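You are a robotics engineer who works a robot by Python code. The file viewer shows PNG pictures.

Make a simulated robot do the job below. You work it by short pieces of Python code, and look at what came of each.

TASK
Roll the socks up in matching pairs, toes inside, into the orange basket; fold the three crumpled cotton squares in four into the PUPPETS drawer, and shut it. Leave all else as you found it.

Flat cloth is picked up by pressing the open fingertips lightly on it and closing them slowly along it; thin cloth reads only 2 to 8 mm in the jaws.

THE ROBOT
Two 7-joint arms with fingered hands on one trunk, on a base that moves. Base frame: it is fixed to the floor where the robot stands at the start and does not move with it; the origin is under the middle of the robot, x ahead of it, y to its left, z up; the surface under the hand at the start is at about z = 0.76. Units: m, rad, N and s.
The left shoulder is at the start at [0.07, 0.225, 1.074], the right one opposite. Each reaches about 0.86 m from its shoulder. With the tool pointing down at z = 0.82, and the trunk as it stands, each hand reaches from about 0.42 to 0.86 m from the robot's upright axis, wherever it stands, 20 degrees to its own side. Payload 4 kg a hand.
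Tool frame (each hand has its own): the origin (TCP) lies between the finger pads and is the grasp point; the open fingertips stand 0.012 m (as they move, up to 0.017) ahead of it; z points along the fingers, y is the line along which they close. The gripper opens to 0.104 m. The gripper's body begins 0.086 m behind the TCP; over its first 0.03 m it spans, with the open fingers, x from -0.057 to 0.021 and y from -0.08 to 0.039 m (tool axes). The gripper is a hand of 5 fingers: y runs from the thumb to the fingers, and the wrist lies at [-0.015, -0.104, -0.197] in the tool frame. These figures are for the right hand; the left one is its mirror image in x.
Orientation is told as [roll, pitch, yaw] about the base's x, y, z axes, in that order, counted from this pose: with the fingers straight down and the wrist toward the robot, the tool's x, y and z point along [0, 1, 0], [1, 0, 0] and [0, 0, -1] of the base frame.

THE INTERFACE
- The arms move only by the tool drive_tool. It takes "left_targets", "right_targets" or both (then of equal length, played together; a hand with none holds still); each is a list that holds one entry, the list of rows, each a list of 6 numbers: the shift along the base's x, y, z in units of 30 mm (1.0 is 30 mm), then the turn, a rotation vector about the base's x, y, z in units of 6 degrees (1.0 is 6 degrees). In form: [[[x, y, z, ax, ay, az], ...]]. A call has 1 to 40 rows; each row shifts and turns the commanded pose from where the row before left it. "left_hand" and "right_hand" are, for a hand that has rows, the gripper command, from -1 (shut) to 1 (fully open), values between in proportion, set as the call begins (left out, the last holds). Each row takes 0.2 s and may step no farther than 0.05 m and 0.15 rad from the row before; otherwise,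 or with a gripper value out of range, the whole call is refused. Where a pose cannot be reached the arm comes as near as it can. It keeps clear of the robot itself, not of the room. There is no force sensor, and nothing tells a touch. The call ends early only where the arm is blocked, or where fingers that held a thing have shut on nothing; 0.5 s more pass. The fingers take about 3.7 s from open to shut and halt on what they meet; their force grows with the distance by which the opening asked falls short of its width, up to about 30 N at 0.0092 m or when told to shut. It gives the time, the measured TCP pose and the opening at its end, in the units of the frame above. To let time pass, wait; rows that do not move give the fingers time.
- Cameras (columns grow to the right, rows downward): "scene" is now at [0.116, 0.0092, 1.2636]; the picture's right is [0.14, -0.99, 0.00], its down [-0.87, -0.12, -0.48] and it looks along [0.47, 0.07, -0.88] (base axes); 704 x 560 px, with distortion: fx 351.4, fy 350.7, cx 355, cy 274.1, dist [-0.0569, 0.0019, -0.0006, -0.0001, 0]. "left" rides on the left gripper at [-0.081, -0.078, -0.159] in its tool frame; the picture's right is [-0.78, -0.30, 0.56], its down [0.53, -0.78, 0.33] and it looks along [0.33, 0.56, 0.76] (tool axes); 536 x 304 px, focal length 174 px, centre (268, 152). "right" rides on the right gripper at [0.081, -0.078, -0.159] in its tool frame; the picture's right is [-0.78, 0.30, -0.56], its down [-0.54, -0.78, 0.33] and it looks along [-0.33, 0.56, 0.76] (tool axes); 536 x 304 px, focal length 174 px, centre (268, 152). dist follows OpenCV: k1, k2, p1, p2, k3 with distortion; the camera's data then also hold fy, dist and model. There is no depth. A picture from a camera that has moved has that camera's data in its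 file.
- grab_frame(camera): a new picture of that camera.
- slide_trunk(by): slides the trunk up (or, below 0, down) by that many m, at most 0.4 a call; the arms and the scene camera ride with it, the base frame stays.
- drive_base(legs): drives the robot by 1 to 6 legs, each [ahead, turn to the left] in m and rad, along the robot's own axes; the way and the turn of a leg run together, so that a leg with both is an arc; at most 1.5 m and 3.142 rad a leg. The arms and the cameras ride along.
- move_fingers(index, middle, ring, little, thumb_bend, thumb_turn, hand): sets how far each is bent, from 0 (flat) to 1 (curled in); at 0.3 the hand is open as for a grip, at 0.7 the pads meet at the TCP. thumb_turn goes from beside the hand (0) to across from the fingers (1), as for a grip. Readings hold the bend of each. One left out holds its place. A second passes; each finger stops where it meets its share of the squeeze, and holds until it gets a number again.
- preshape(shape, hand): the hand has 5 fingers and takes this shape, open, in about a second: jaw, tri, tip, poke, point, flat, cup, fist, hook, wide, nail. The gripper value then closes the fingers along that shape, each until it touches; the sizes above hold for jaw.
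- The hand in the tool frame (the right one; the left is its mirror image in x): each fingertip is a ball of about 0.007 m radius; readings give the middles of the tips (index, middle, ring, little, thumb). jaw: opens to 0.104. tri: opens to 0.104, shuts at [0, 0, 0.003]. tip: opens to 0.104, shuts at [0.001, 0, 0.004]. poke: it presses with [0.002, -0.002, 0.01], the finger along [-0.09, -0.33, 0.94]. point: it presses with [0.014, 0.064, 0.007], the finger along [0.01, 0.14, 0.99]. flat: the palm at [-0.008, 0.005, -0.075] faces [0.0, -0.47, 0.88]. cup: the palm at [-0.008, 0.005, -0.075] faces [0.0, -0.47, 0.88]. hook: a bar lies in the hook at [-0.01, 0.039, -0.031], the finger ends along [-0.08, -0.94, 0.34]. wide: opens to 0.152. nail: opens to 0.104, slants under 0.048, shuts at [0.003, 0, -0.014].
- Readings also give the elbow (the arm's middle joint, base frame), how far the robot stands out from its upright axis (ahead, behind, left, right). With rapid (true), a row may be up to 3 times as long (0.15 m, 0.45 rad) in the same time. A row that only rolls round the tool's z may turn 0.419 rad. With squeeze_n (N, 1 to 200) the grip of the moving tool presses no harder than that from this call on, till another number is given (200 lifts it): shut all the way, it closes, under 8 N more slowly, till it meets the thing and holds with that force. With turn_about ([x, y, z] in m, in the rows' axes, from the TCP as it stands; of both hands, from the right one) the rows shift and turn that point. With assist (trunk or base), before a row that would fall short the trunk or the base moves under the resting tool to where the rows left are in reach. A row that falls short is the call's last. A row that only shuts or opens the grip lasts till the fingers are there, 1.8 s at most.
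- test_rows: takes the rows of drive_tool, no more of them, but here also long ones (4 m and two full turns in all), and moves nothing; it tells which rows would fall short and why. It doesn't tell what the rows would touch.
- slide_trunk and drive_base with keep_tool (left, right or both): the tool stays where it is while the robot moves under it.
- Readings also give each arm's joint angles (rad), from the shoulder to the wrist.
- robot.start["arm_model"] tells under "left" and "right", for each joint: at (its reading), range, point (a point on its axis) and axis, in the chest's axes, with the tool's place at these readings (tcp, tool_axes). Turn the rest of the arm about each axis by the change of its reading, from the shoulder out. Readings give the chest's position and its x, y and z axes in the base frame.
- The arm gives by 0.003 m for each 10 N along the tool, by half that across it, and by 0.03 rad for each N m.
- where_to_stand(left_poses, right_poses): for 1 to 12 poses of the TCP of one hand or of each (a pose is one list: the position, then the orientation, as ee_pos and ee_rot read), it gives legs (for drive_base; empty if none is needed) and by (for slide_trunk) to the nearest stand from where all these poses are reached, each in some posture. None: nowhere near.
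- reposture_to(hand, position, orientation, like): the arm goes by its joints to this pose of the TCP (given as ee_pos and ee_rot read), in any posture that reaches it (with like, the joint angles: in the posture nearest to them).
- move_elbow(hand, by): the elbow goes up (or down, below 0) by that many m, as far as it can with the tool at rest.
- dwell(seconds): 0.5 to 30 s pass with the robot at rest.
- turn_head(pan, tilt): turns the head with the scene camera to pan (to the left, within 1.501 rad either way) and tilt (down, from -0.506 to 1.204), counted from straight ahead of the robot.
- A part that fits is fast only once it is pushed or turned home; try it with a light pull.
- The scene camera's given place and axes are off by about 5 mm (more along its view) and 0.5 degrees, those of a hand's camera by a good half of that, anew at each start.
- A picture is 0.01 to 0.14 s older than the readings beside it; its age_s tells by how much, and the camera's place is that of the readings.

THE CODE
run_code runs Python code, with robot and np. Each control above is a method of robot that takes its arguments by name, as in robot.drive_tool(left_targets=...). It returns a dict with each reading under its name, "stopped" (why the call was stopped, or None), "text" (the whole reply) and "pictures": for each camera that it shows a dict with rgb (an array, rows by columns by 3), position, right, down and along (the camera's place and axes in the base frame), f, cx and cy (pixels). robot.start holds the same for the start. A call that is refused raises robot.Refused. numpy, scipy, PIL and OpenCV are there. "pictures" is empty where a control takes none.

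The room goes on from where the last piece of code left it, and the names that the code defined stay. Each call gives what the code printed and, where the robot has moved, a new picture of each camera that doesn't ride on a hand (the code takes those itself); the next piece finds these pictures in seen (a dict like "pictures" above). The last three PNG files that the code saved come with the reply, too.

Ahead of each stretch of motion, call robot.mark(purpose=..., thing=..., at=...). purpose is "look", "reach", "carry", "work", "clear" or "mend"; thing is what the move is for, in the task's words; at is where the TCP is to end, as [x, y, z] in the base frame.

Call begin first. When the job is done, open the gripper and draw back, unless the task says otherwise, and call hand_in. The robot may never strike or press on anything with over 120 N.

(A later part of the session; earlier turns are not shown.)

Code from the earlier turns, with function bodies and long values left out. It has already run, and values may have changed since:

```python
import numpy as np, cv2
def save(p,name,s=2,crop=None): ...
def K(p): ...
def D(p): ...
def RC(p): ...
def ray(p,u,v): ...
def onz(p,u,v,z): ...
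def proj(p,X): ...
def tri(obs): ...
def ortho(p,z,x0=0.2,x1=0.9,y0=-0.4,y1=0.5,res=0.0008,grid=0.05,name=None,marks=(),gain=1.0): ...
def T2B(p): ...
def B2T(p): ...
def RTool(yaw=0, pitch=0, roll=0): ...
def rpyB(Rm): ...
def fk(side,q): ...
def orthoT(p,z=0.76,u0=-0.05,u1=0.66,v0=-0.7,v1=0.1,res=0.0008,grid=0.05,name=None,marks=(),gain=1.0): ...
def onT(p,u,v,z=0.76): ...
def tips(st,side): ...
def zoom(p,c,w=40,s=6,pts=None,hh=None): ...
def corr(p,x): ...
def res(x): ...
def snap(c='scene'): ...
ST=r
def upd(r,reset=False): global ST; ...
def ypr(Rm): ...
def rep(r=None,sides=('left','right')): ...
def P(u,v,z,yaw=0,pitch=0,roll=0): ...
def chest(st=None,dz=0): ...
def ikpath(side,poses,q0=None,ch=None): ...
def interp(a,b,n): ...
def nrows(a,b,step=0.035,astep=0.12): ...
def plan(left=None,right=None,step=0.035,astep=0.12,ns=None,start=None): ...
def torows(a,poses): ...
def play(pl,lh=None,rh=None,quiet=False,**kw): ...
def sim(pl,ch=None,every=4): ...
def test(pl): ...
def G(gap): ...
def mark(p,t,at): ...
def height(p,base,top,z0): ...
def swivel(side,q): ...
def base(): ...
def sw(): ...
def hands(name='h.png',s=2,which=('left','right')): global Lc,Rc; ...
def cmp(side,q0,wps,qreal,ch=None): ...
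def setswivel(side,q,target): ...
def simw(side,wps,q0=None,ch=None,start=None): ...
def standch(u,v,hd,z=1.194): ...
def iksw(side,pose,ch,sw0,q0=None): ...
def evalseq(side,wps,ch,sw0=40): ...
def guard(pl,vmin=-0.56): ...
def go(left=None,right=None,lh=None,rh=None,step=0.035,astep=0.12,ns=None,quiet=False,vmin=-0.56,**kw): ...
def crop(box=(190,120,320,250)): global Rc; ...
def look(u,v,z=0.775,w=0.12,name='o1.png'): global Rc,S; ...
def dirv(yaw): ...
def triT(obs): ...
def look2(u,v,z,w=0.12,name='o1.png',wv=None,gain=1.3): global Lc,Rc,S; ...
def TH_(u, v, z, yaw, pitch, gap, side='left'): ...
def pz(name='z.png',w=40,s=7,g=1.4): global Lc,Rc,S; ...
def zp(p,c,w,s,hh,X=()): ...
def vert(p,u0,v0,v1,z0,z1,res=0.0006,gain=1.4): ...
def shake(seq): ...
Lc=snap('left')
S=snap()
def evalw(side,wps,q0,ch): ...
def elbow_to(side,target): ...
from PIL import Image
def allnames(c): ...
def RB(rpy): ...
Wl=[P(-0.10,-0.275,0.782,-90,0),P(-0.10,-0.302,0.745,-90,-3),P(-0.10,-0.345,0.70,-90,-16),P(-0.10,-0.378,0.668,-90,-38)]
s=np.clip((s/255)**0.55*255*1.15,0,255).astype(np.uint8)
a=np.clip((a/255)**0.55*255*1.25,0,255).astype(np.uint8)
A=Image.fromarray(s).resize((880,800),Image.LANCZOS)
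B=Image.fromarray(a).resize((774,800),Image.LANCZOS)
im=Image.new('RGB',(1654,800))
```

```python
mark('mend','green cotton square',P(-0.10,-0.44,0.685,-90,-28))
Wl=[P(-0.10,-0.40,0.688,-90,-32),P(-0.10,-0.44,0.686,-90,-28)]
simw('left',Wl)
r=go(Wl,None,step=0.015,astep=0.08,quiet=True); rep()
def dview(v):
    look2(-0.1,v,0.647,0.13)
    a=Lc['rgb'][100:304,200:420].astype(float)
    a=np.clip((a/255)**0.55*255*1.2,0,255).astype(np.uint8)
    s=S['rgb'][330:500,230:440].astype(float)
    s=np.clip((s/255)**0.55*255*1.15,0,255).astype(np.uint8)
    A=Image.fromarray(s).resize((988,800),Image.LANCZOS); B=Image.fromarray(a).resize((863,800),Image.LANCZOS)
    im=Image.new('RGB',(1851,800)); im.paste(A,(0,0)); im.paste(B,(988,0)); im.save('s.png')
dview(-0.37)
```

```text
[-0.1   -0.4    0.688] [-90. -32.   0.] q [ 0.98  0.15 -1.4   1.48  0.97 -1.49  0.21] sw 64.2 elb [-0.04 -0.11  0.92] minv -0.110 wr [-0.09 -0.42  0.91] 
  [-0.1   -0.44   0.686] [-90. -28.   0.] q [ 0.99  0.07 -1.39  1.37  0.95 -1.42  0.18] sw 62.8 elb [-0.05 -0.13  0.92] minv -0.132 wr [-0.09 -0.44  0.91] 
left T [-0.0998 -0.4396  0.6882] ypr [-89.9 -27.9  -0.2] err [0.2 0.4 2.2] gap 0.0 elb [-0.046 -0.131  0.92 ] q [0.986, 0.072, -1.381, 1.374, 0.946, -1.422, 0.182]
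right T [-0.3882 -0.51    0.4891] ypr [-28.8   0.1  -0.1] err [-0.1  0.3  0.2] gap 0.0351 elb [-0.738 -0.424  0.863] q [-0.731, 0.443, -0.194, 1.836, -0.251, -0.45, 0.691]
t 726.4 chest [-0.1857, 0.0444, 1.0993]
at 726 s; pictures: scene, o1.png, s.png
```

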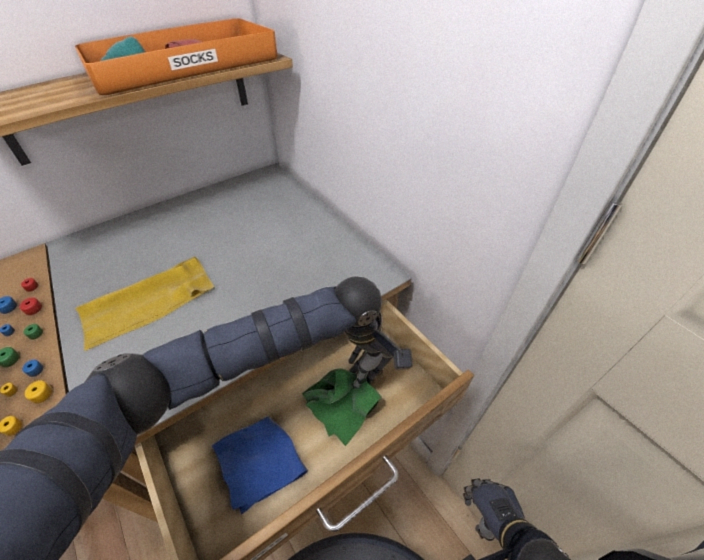

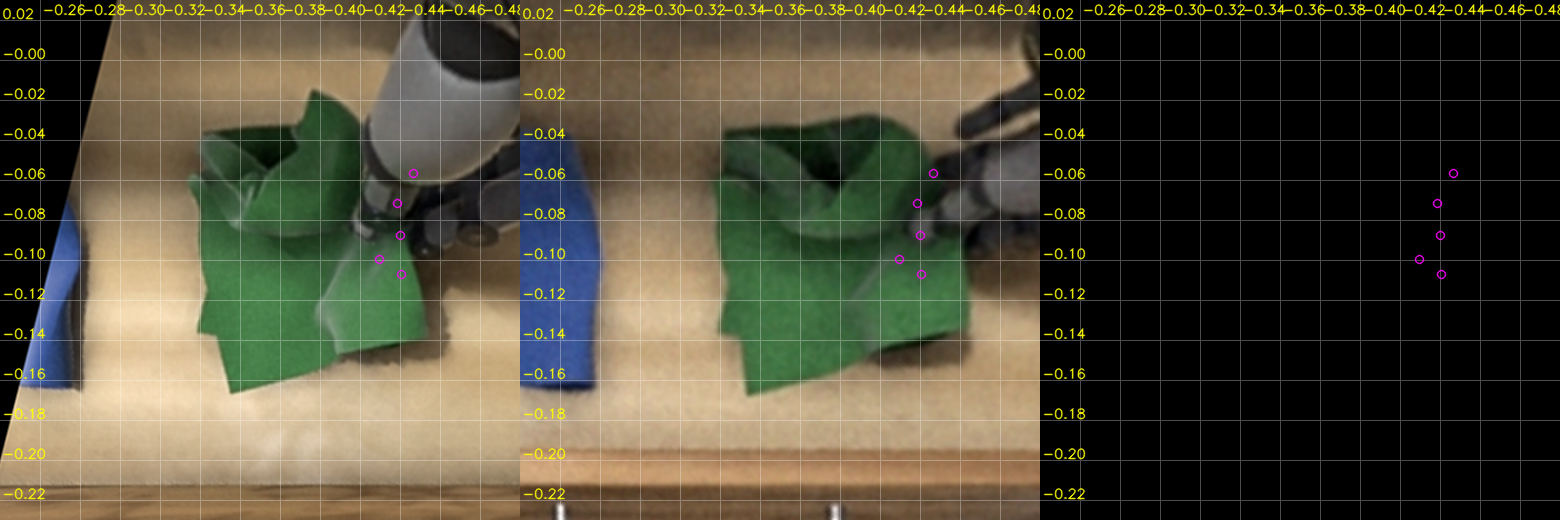

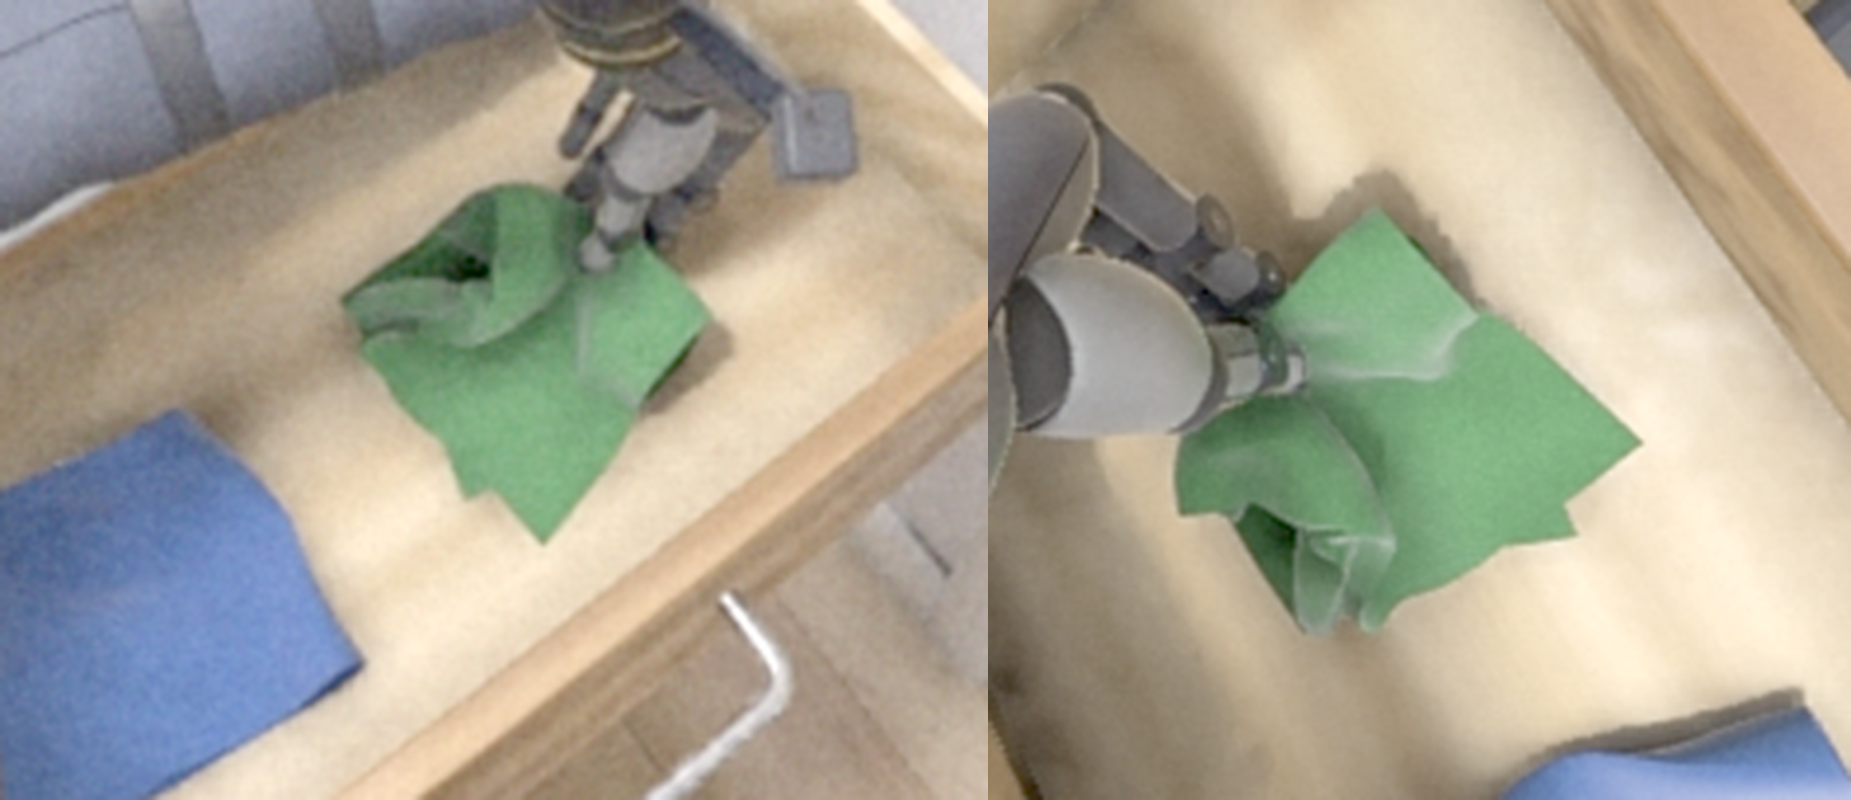

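```python
mark('mend','green cotton square',P(-0.10,-0.47,0.669,-114,-28))
Wl=[P(-0.10,-0.455,0.68,-103,-28),P(-0.10,-0.47,0.669,-114,-28)]
simw('left',Wl)
r=go(Wl,None,step=0.012,astep=0.07,quiet=True); rep()
dview(-0.41)
```

```text
[-0.1   -0.455  0.68 ] [-103.  -28.    0.] q [ 1.01  0.01 -1.41  1.27  1.   -1.38 -0.07] sw 63.7 elb [-0.05 -0.15  0.93] minv -0.151 wr [-0.09 -0.46  0.9 ] 
  [-0.1   -0.47   0.669] [-114.  -28.    0.] q [ 1.02 -0.05 -1.44  1.16  1.05 -1.34 -0.3 ] sw 64.5 elb [-0.06 -0.17  0.93] minv -0.169 wr [-0.09 -0.48  0.89] 
left T [-0.1001 -0.4696  0.6714] ypr [-113.7  -28.     0.1] err [-0.1  0.4  2.4] gap 0.0 elb [-0.058 -0.169  0.936] q [1.044, -0.047, -1.475, 1.164, 1.08, -1.319, -0.274]
right T [-0.3883 -0.51    0.4891] ypr [-28.8   0.1  -0.1] err [-0.2  0.3  0.2] gap 0.0351 elb [-0.738 -0.424  0.863] q [-0.731, 0.442, -0.194, 1.833, -0.251, -0.45, 0.691]
t 728.3 chest [-0.1857, 0.0445, 1.0998]
at 728 s; pictures: scene, o1.png, s.png
```

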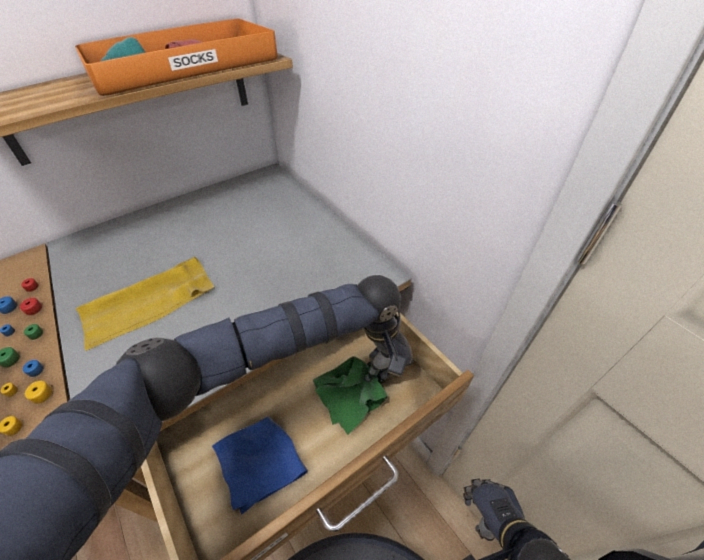

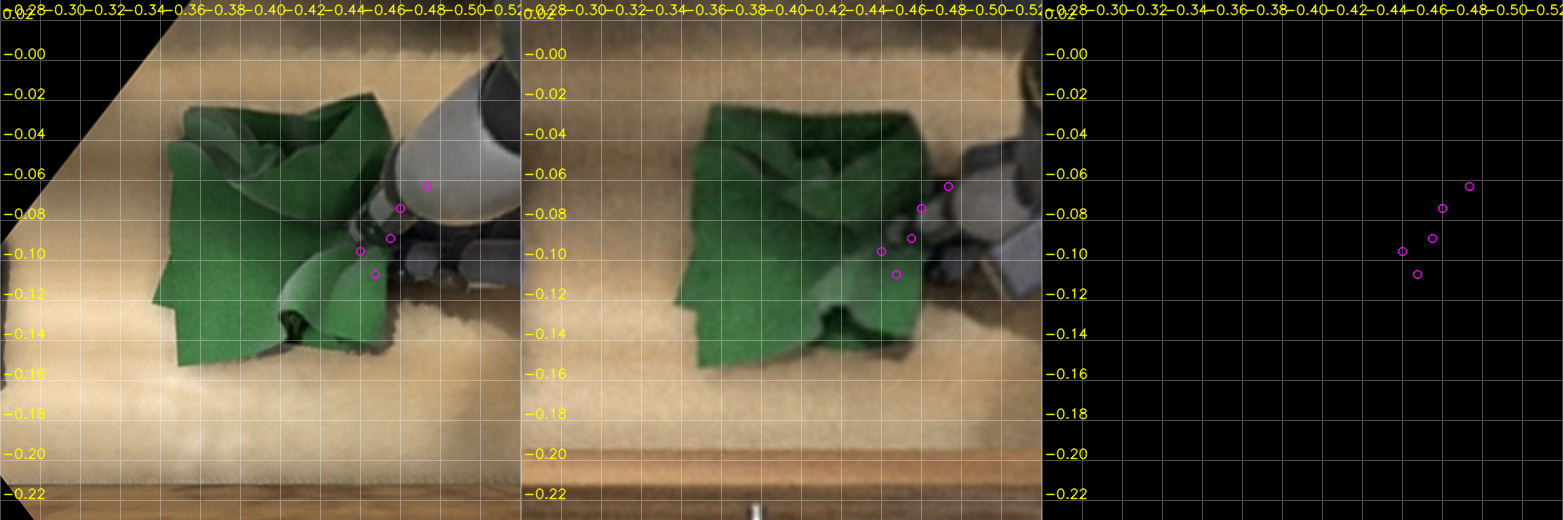

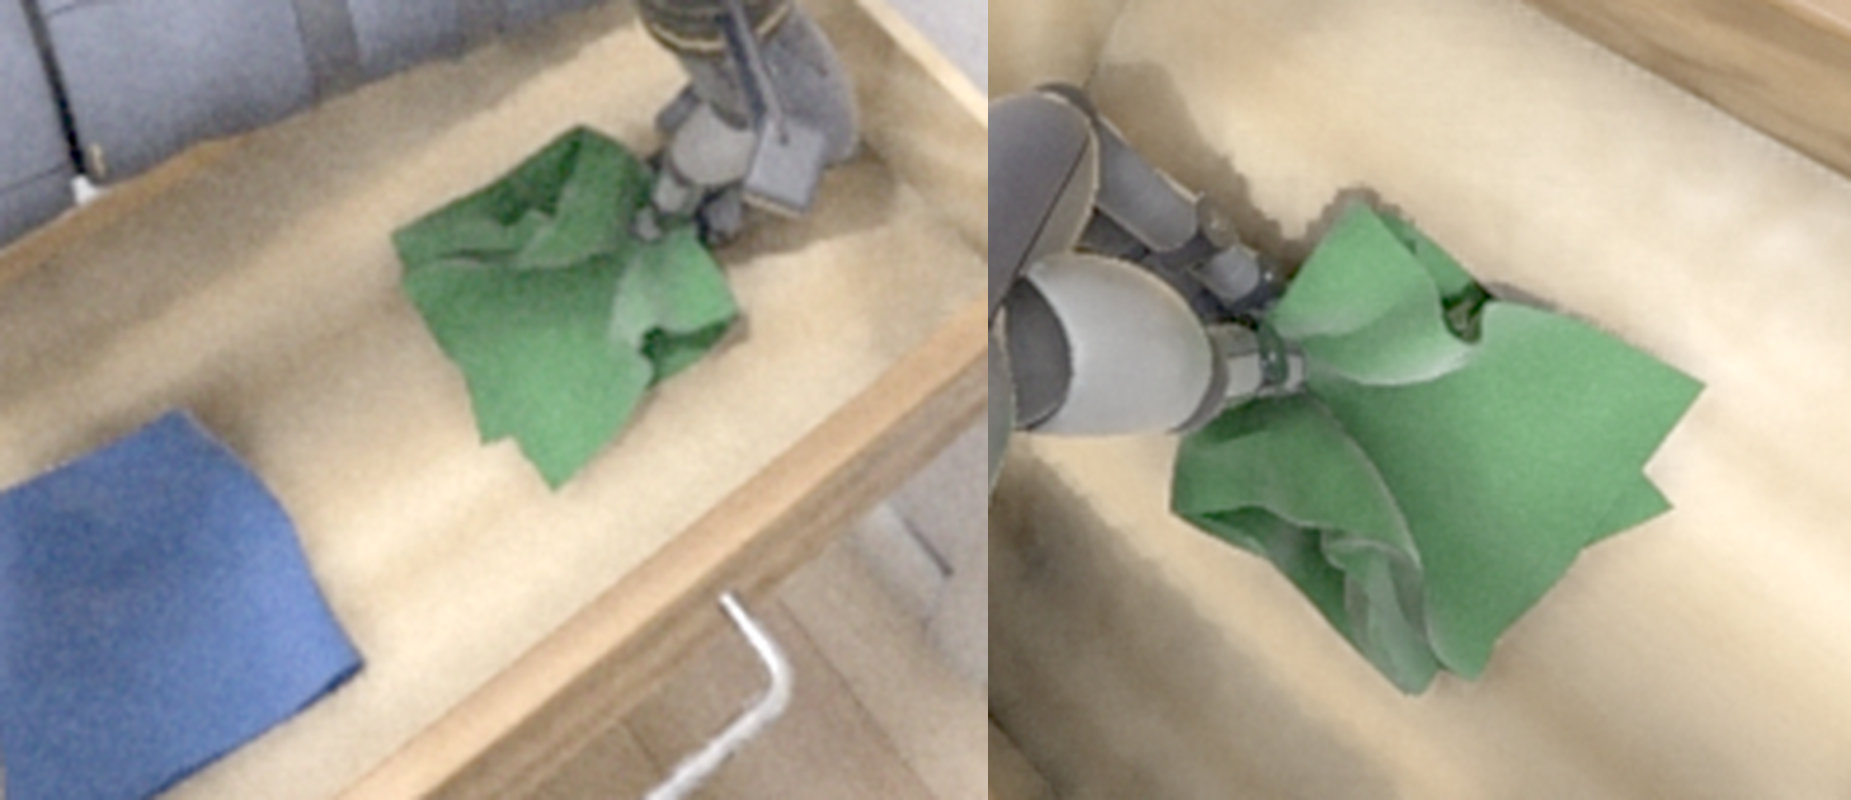

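```python
mark('clear','green cotton square',P(-0.10,-0.50,0.76,-92,0))
Wl=[P(-0.10,-0.483,0.670,-107,-18),P(-0.10,-0.502,0.675,-98,-6),P(-0.10,-0.502,0.76,-92,0)]
simw('left',Wl)
r=go(Wl,None,lh=G(0.024),ns=[4,3,3],quiet=True); print(r['stopped']); rep()
dview(-0.41)
```

```text
[-0.1   -0.483  0.67 ] [-107.  -18.    0.] q [ 0.99  0.03 -1.42  1.25  1.04 -1.18 -0.18] sw 64.2 elb [-0.05 -0.14  0.92] minv -0.160 wr [-0.07 -0.45  0.89] 
  [-0.1   -0.502  0.675] [-98.  -6.   0.] q [ 0.92  0.11 -1.36  1.37  0.92 -1.   -0.01] sw 60.6 elb [-0.05 -0.11  0.9 ] minv -0.135 wr [-0.07 -0.42  0.88] 
  [-0.1   -0.502  0.76 ] [-92.  -0.   0.] q [ 0.97  0.19 -1.28  1.61  0.85 -1.1   0.21] sw 59.3 elb [-0.03 -0.09  0.92] minv -0.108 wr [-0.08 -0.4   0.96] 
None
left T [-0.1004 -0.5007  0.7617] ypr [-92.2   0.1  -0.1] err [-0.4  1.3  1.7] gap 0.0247 elb [-0.029 -0.092  0.918] q [0.97, 0.195, -1.272, 1.625, 0.86, -1.101, 0.206]
right T [-0.3879 -0.5099  0.4892] ypr [-28.8   0.1  -0.1] err [0.1 0.4 0.3] gap 0.0351 elb [-0.738 -0.424  0.863] q [-0.733, 0.443, -0.194, 1.838, -0.25, -0.452, 0.691]
t 730.7 chest [-0.1856, 0.0445, 1.0986]
at 731 s; pictures: scene, o1.png, s.png
```

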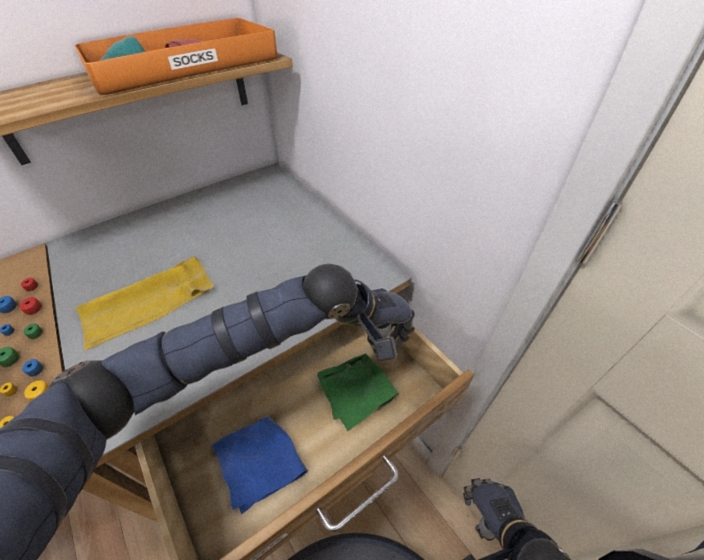

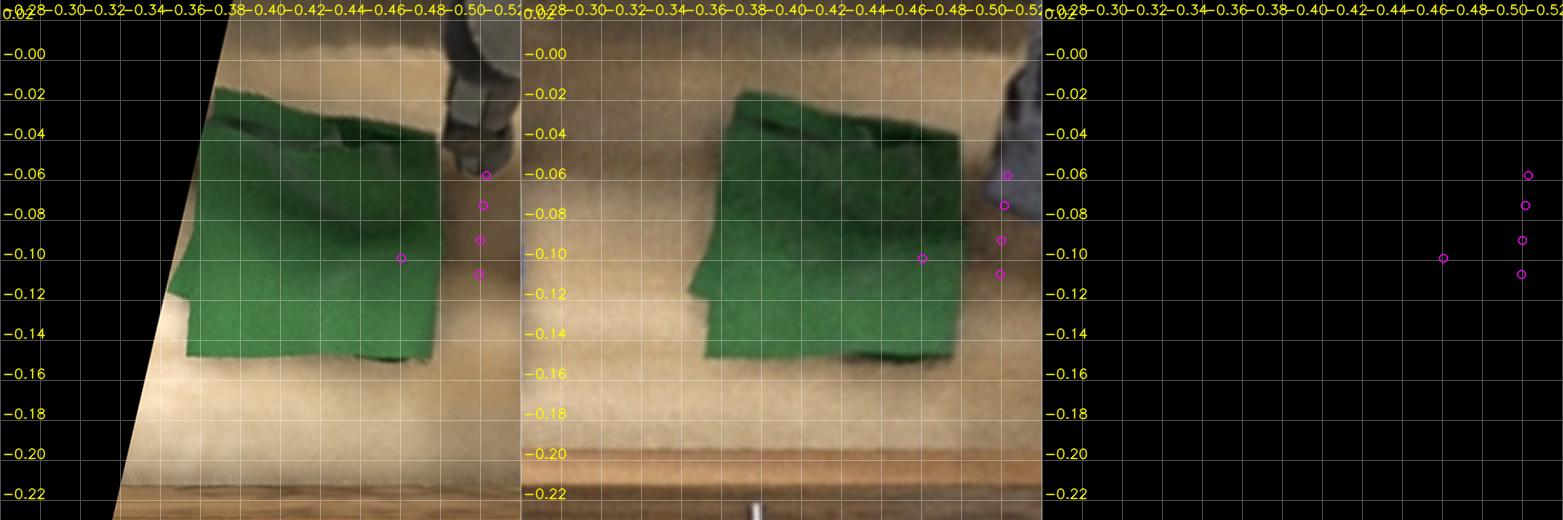

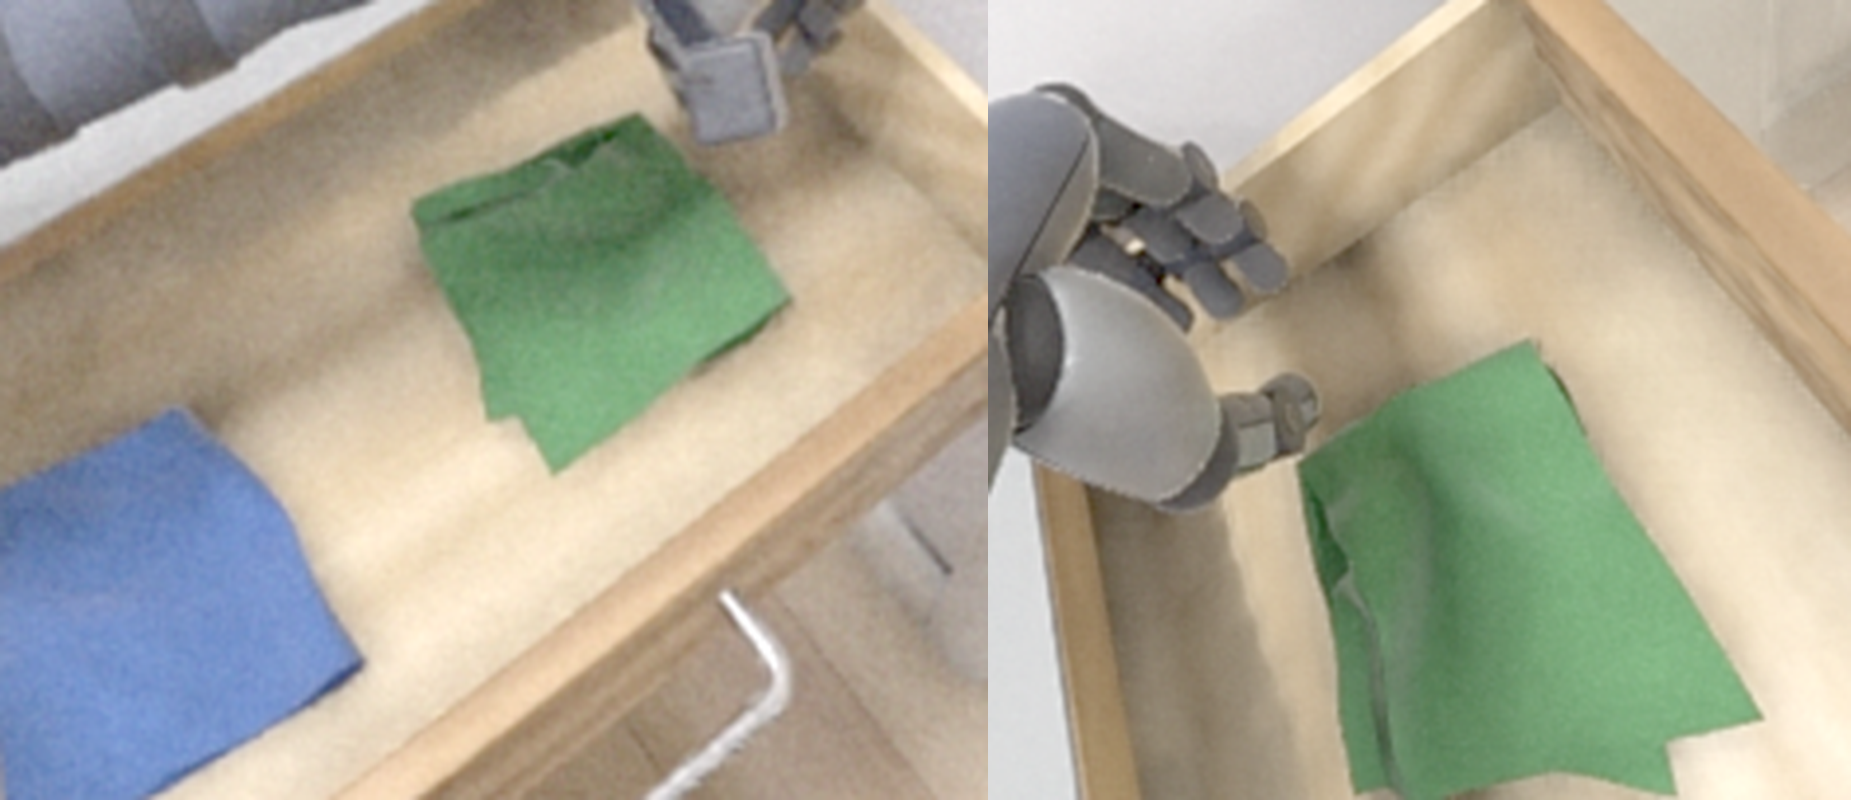

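```python
mark('carry','green cotton square',P(-0.092,-0.518,0.657,-92,3))
Wl=[P(-0.094,-0.468,0.70,-92,3),P(-0.094,-0.464,0.672,-92,3),P(-0.094,-0.464,0.657,-92,3)]
r=go(Wl,None,ns=[3,2,3],quiet=True); print(r['stopped']); rep()
dview(-0.44)
```

```text
None
left T [-0.094  -0.4635  0.6586] ypr [-92.1   3.1  -0.1] err [-0.   0.5  1.6] gap 0.0247 elb [-0.052 -0.04   0.873] q [0.777, 0.305, -1.323, 1.578, 0.75, -0.841, 0.113]
right T [-0.3882 -0.51    0.4891] ypr [-28.8   0.1  -0.1] err [-0.1  0.3  0.2] gap 0.0351 elb [-0.738 -0.424  0.863] q [-0.733, 0.443, -0.194, 1.838, -0.25, -0.452, 0.691]
t 732.7 chest [-0.1857, 0.0444, 1.0987]
at 733 s; pictures: scene, o1.png, s.png
```

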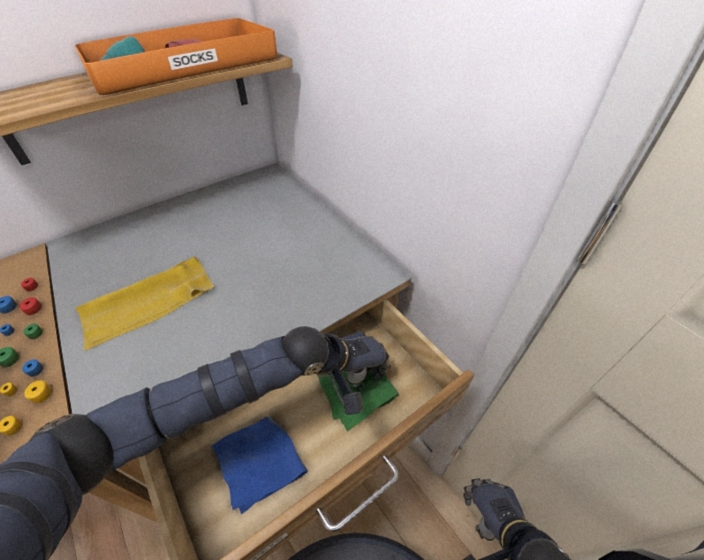

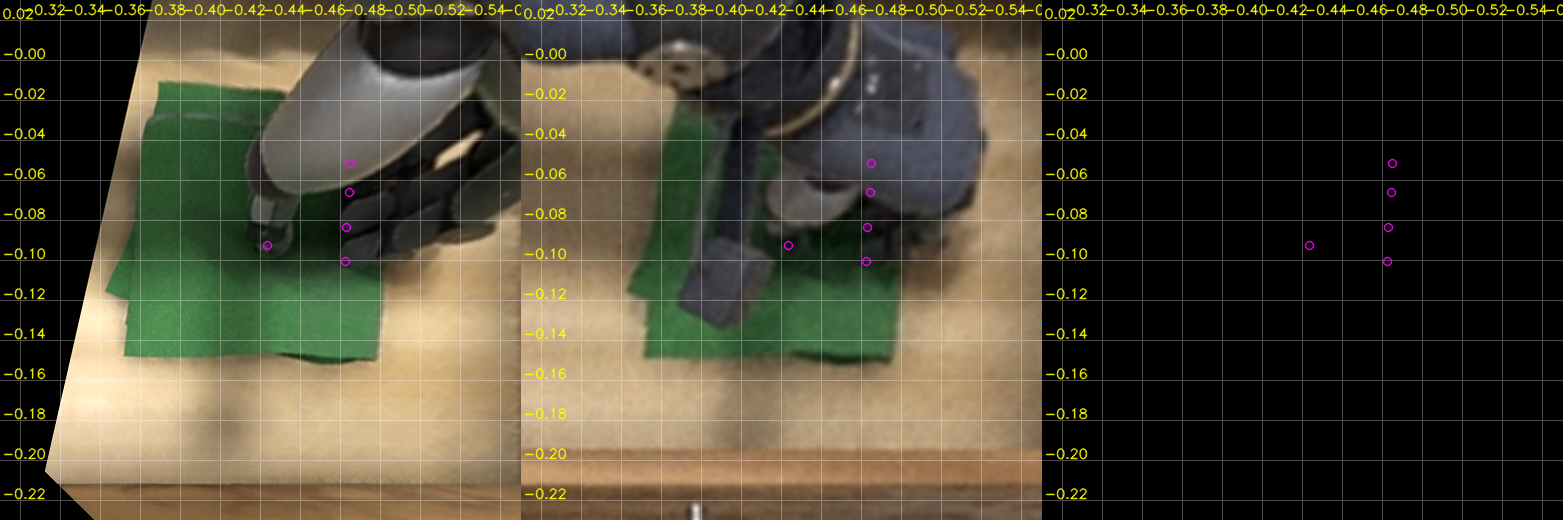

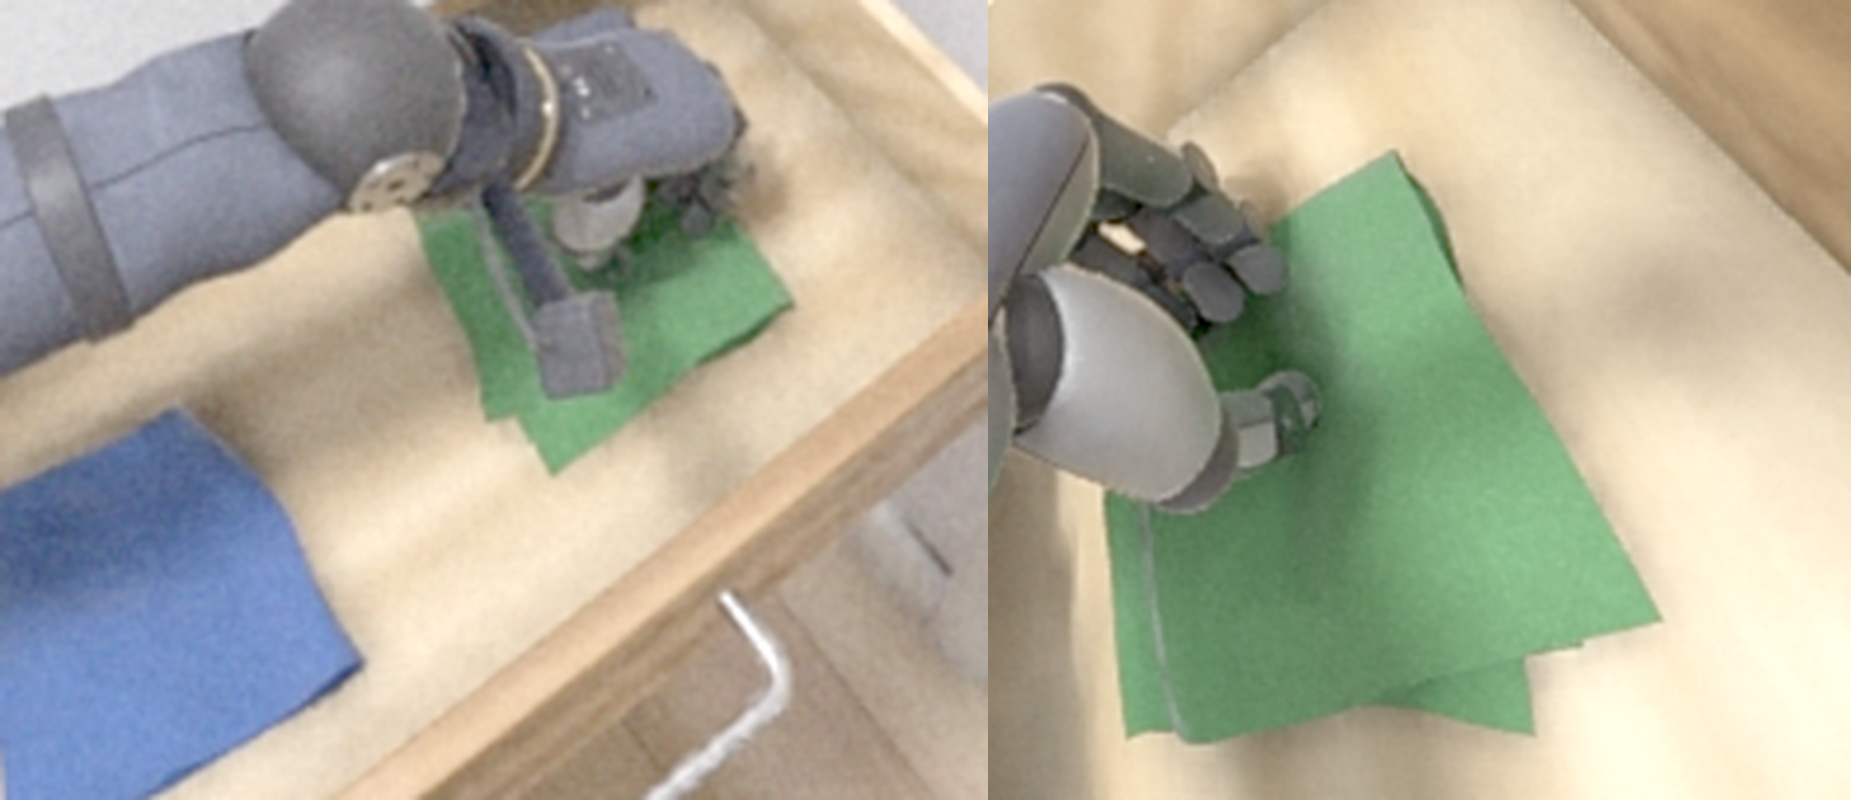

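```python
r=go([P(-0.094,-0.464,0.6535,-92,3)],None,ns=[1],quiet=True); print(r['stopped']); rep(); print(ST['left_fingertips'])
```

```text
None
left T [-0.0943 -0.4639  0.6569] ypr [-92.1   3.2  -0.1] err [-0.3  0.1  3.4] gap 0.0247 elb [-0.053 -0.04   0.873] q [0.773, 0.304, -1.323, 1.571, 0.749, -0.836, 0.112]
right T [-0.3881 -0.5099  0.4893] ypr [-28.8   0.1  -0.1] err [-0.1  0.3  0.4] gap 0.0351 elb [-0.738 -0.424  0.863] q [-0.733, 0.443, -0.194, 1.838, -0.25, -0.452, 0.691]
t 733.2 chest [-0.1859, 0.0445, 1.0988]
[[-0.0059, 0.0194, 0.004], [0.0109, 0.0192, 0.0039], [0.0285, 0.0202, 0.0007], [0.0432, 0.0207, -0.0123], [0.0004, -0.0198, 0.0032]]
at 733 s; pictures: scene
```

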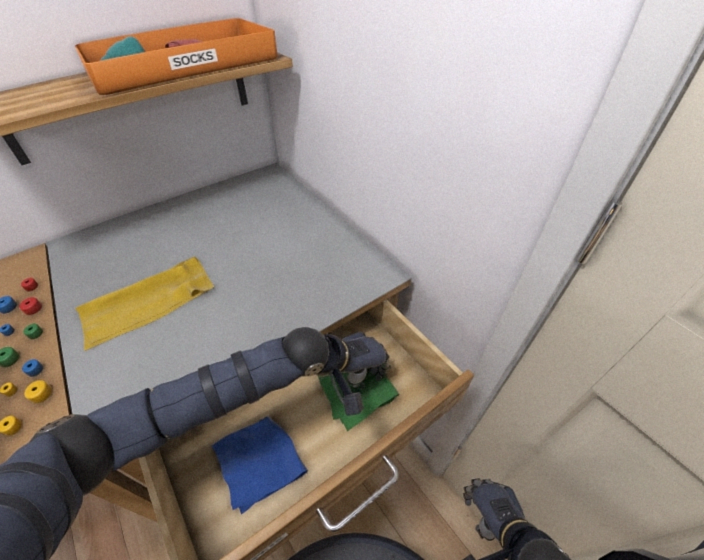

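```python
r=go([P(-0.094,-0.484,0.6535,-92,3)],None,step=0.008,quiet=True); print(r['stopped']); rep()
dview(-0.44)
```

```text
None
left T [-0.0942 -0.4843  0.6577] ypr [-92.1   3.    0. ] err [-0.2 -0.3  4.2] gap 0.0216 elb [-0.055 -0.061  0.874] q [0.794, 0.243, -1.323, 1.499, 0.759, -0.838, 0.098]
right T [-0.3883 -0.51    0.4891] ypr [-28.8   0.1  -0.1] err [-0.2  0.3  0.2] gap 0.0351 elb [-0.738 -0.424  0.863] q [-0.733, 0.443, -0.194, 1.838, -0.25, -0.452, 0.691]
t 734.1 chest [-0.186, 0.0445, 1.0987]
at 734 s; pictures: scene, o1.png, s.png
```

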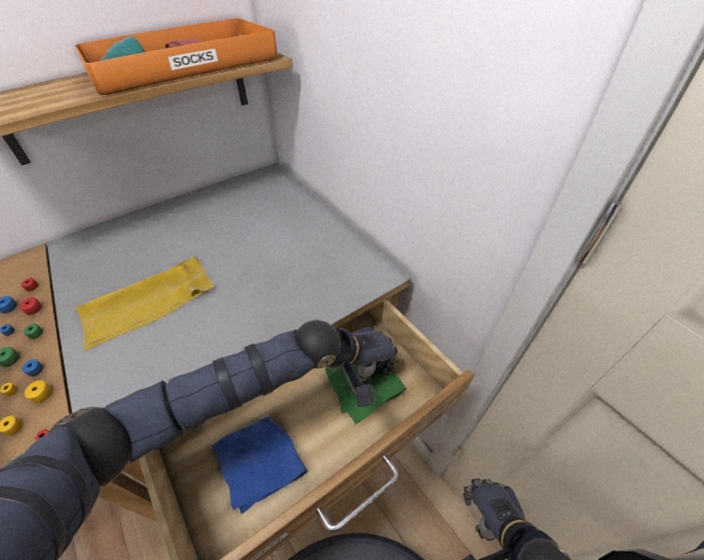

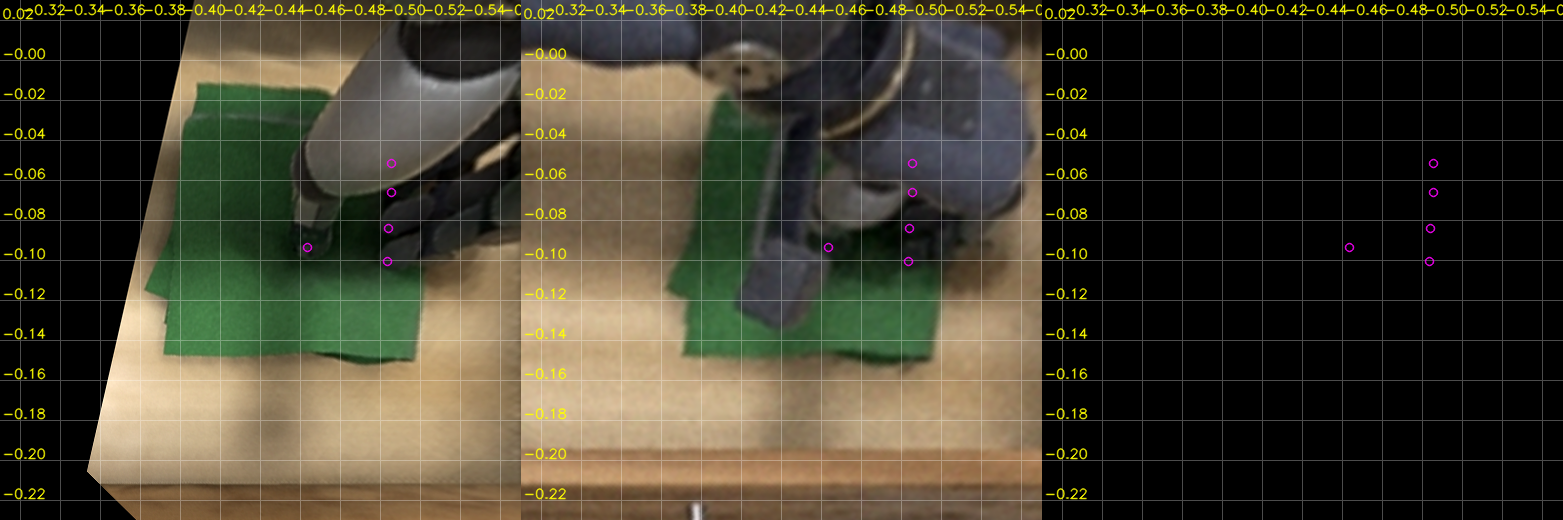

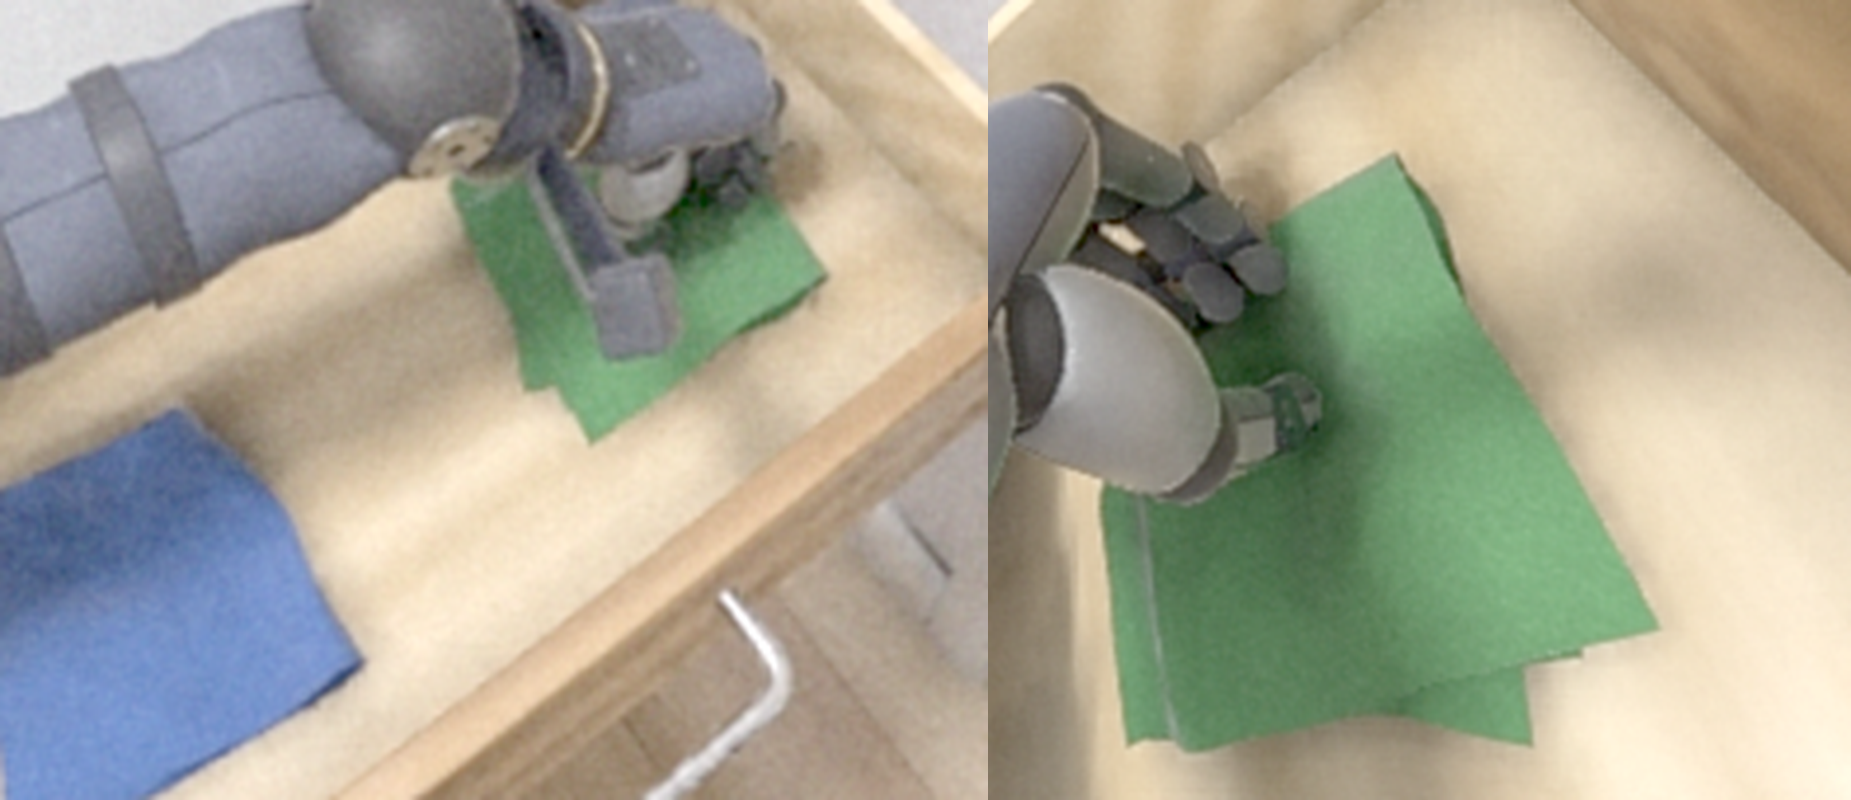

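```python
r=go([P(-0.094,-0.520,0.6535,-92,3)],None,step=0.01,quiet=True); print(r['stopped']); rep()
mark('reach','yellow cotton square',P(0.268,-0.165,0.77,-90,0))
r=go([P(-0.094,-0.518,0.69,-92,3),P(-0.094,-0.50,0.76,-92,2)],None,ns=[2,2],quiet=True)
Wl=[P(-0.07,-0.46,0.81,-91,1),P(0.05,-0.35,0.85,-90,0),P(0.20,-0.22,0.85,-88,0),P(0.255,-0.17,0.825,-88,0)]
simw('left',Wl+[P(0.268,-0.165,0.77,-88,0)])
r=go(Wl,None,lh=G(0.055),step=0.045,quiet=True); print(r['stopped']); rep()
look2(0.27,-0.165,0.762,0.15)
Image.fromarray(Lc['rgb']).resize((536*2,608),Image.LANCZOS).save('h.png')
```

```text
None
left T [-0.0939 -0.5195  0.6569] ypr [-92.1   3.    0. ] err [0.1 0.5 3.4] gap 0.0237 elb [-0.063 -0.096  0.878] q [0.824, 0.136, -1.321, 1.358, 0.785, -0.822, 0.063]
right T [-0.3882 -0.5099  0.4892] ypr [-28.8   0.1  -0.1] err [-0.2  0.4  0.3] gap 0.0351 elb [-0.738 -0.424  0.863] q [-0.733, 0.443, -0.194, 1.838, -0.25, -0.452, 0.691]
t 735.4 chest [-0.186, 0.0446, 1.0987]
  [-0.07 -0.46  0.81] [-91.   1.   0.] q [ 1.01  0.34 -1.19  1.78  0.95 -1.17  0.2 ] sw 60.7 elb [-0.01 -0.05  0.94] minv -0.078 wr [-0.05 -0.35  1.01] 
  [ 0.05 -0.35  0.85] [-90.  -0.   0.] q [ 1.05  0.67 -1.03  1.78  1.28 -1.19 -0.12] sw 65.7 elb [0.01 0.05 0.98] minv -0.043 wr [ 0.06 -0.25  1.05] 
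  [ 0.2  -0.22  0.85] [-88.  -0.   0.] q [ 1.05  0.86 -0.9   1.39  1.59 -1.24 -0.68] sw 66.9 elb [0.   0.11 1.  ] minv 0.059 wr [ 0.21 -0.12  1.05] 
  [ 0.255 -0.17   0.825] [-88.  -0.   0.] q [ 1.07  0.84 -0.88  1.11  1.66 -1.28 -0.95] sw 65.8 elb [0.01 0.1  1.  ] minv 0.104 wr [ 0.27 -0.07  1.02] 
  [ 0.268 -0.165  0.77 ] [-88.  -0.   0.] q [ 1.02  0.77 -0.88  0.95  1.66 -1.22 -1.09] sw 66.0 elb [0.01 0.09 0.98] minv 0.086 wr [ 0.28 -0.06  0.97] 
None
left T [ 0.2548 -0.1696  0.8262] ypr [-88.1   0.2  -0.2] err [-0.2  0.4  1.2] gap 0.053 elb [0.007 0.104 0.997] q [1.059, 0.834, -0.862, 1.105, 1.649, -1.29, -0.951]
right T [-0.3881 -0.5099  0.4892] ypr [-28.8   0.1  -0.1] err [-0.   0.3  0.3] gap 0.0351 elb [-0.738 -0.424  0.863] q [-0.731, 0.443, -0.194, 1.836, -0.251, -0.45, 0.691]
t 739.8 chest [-0.1855, 0.0446, 1.0992]
at 740 s; pictures: scene, o1.png, h.png
```

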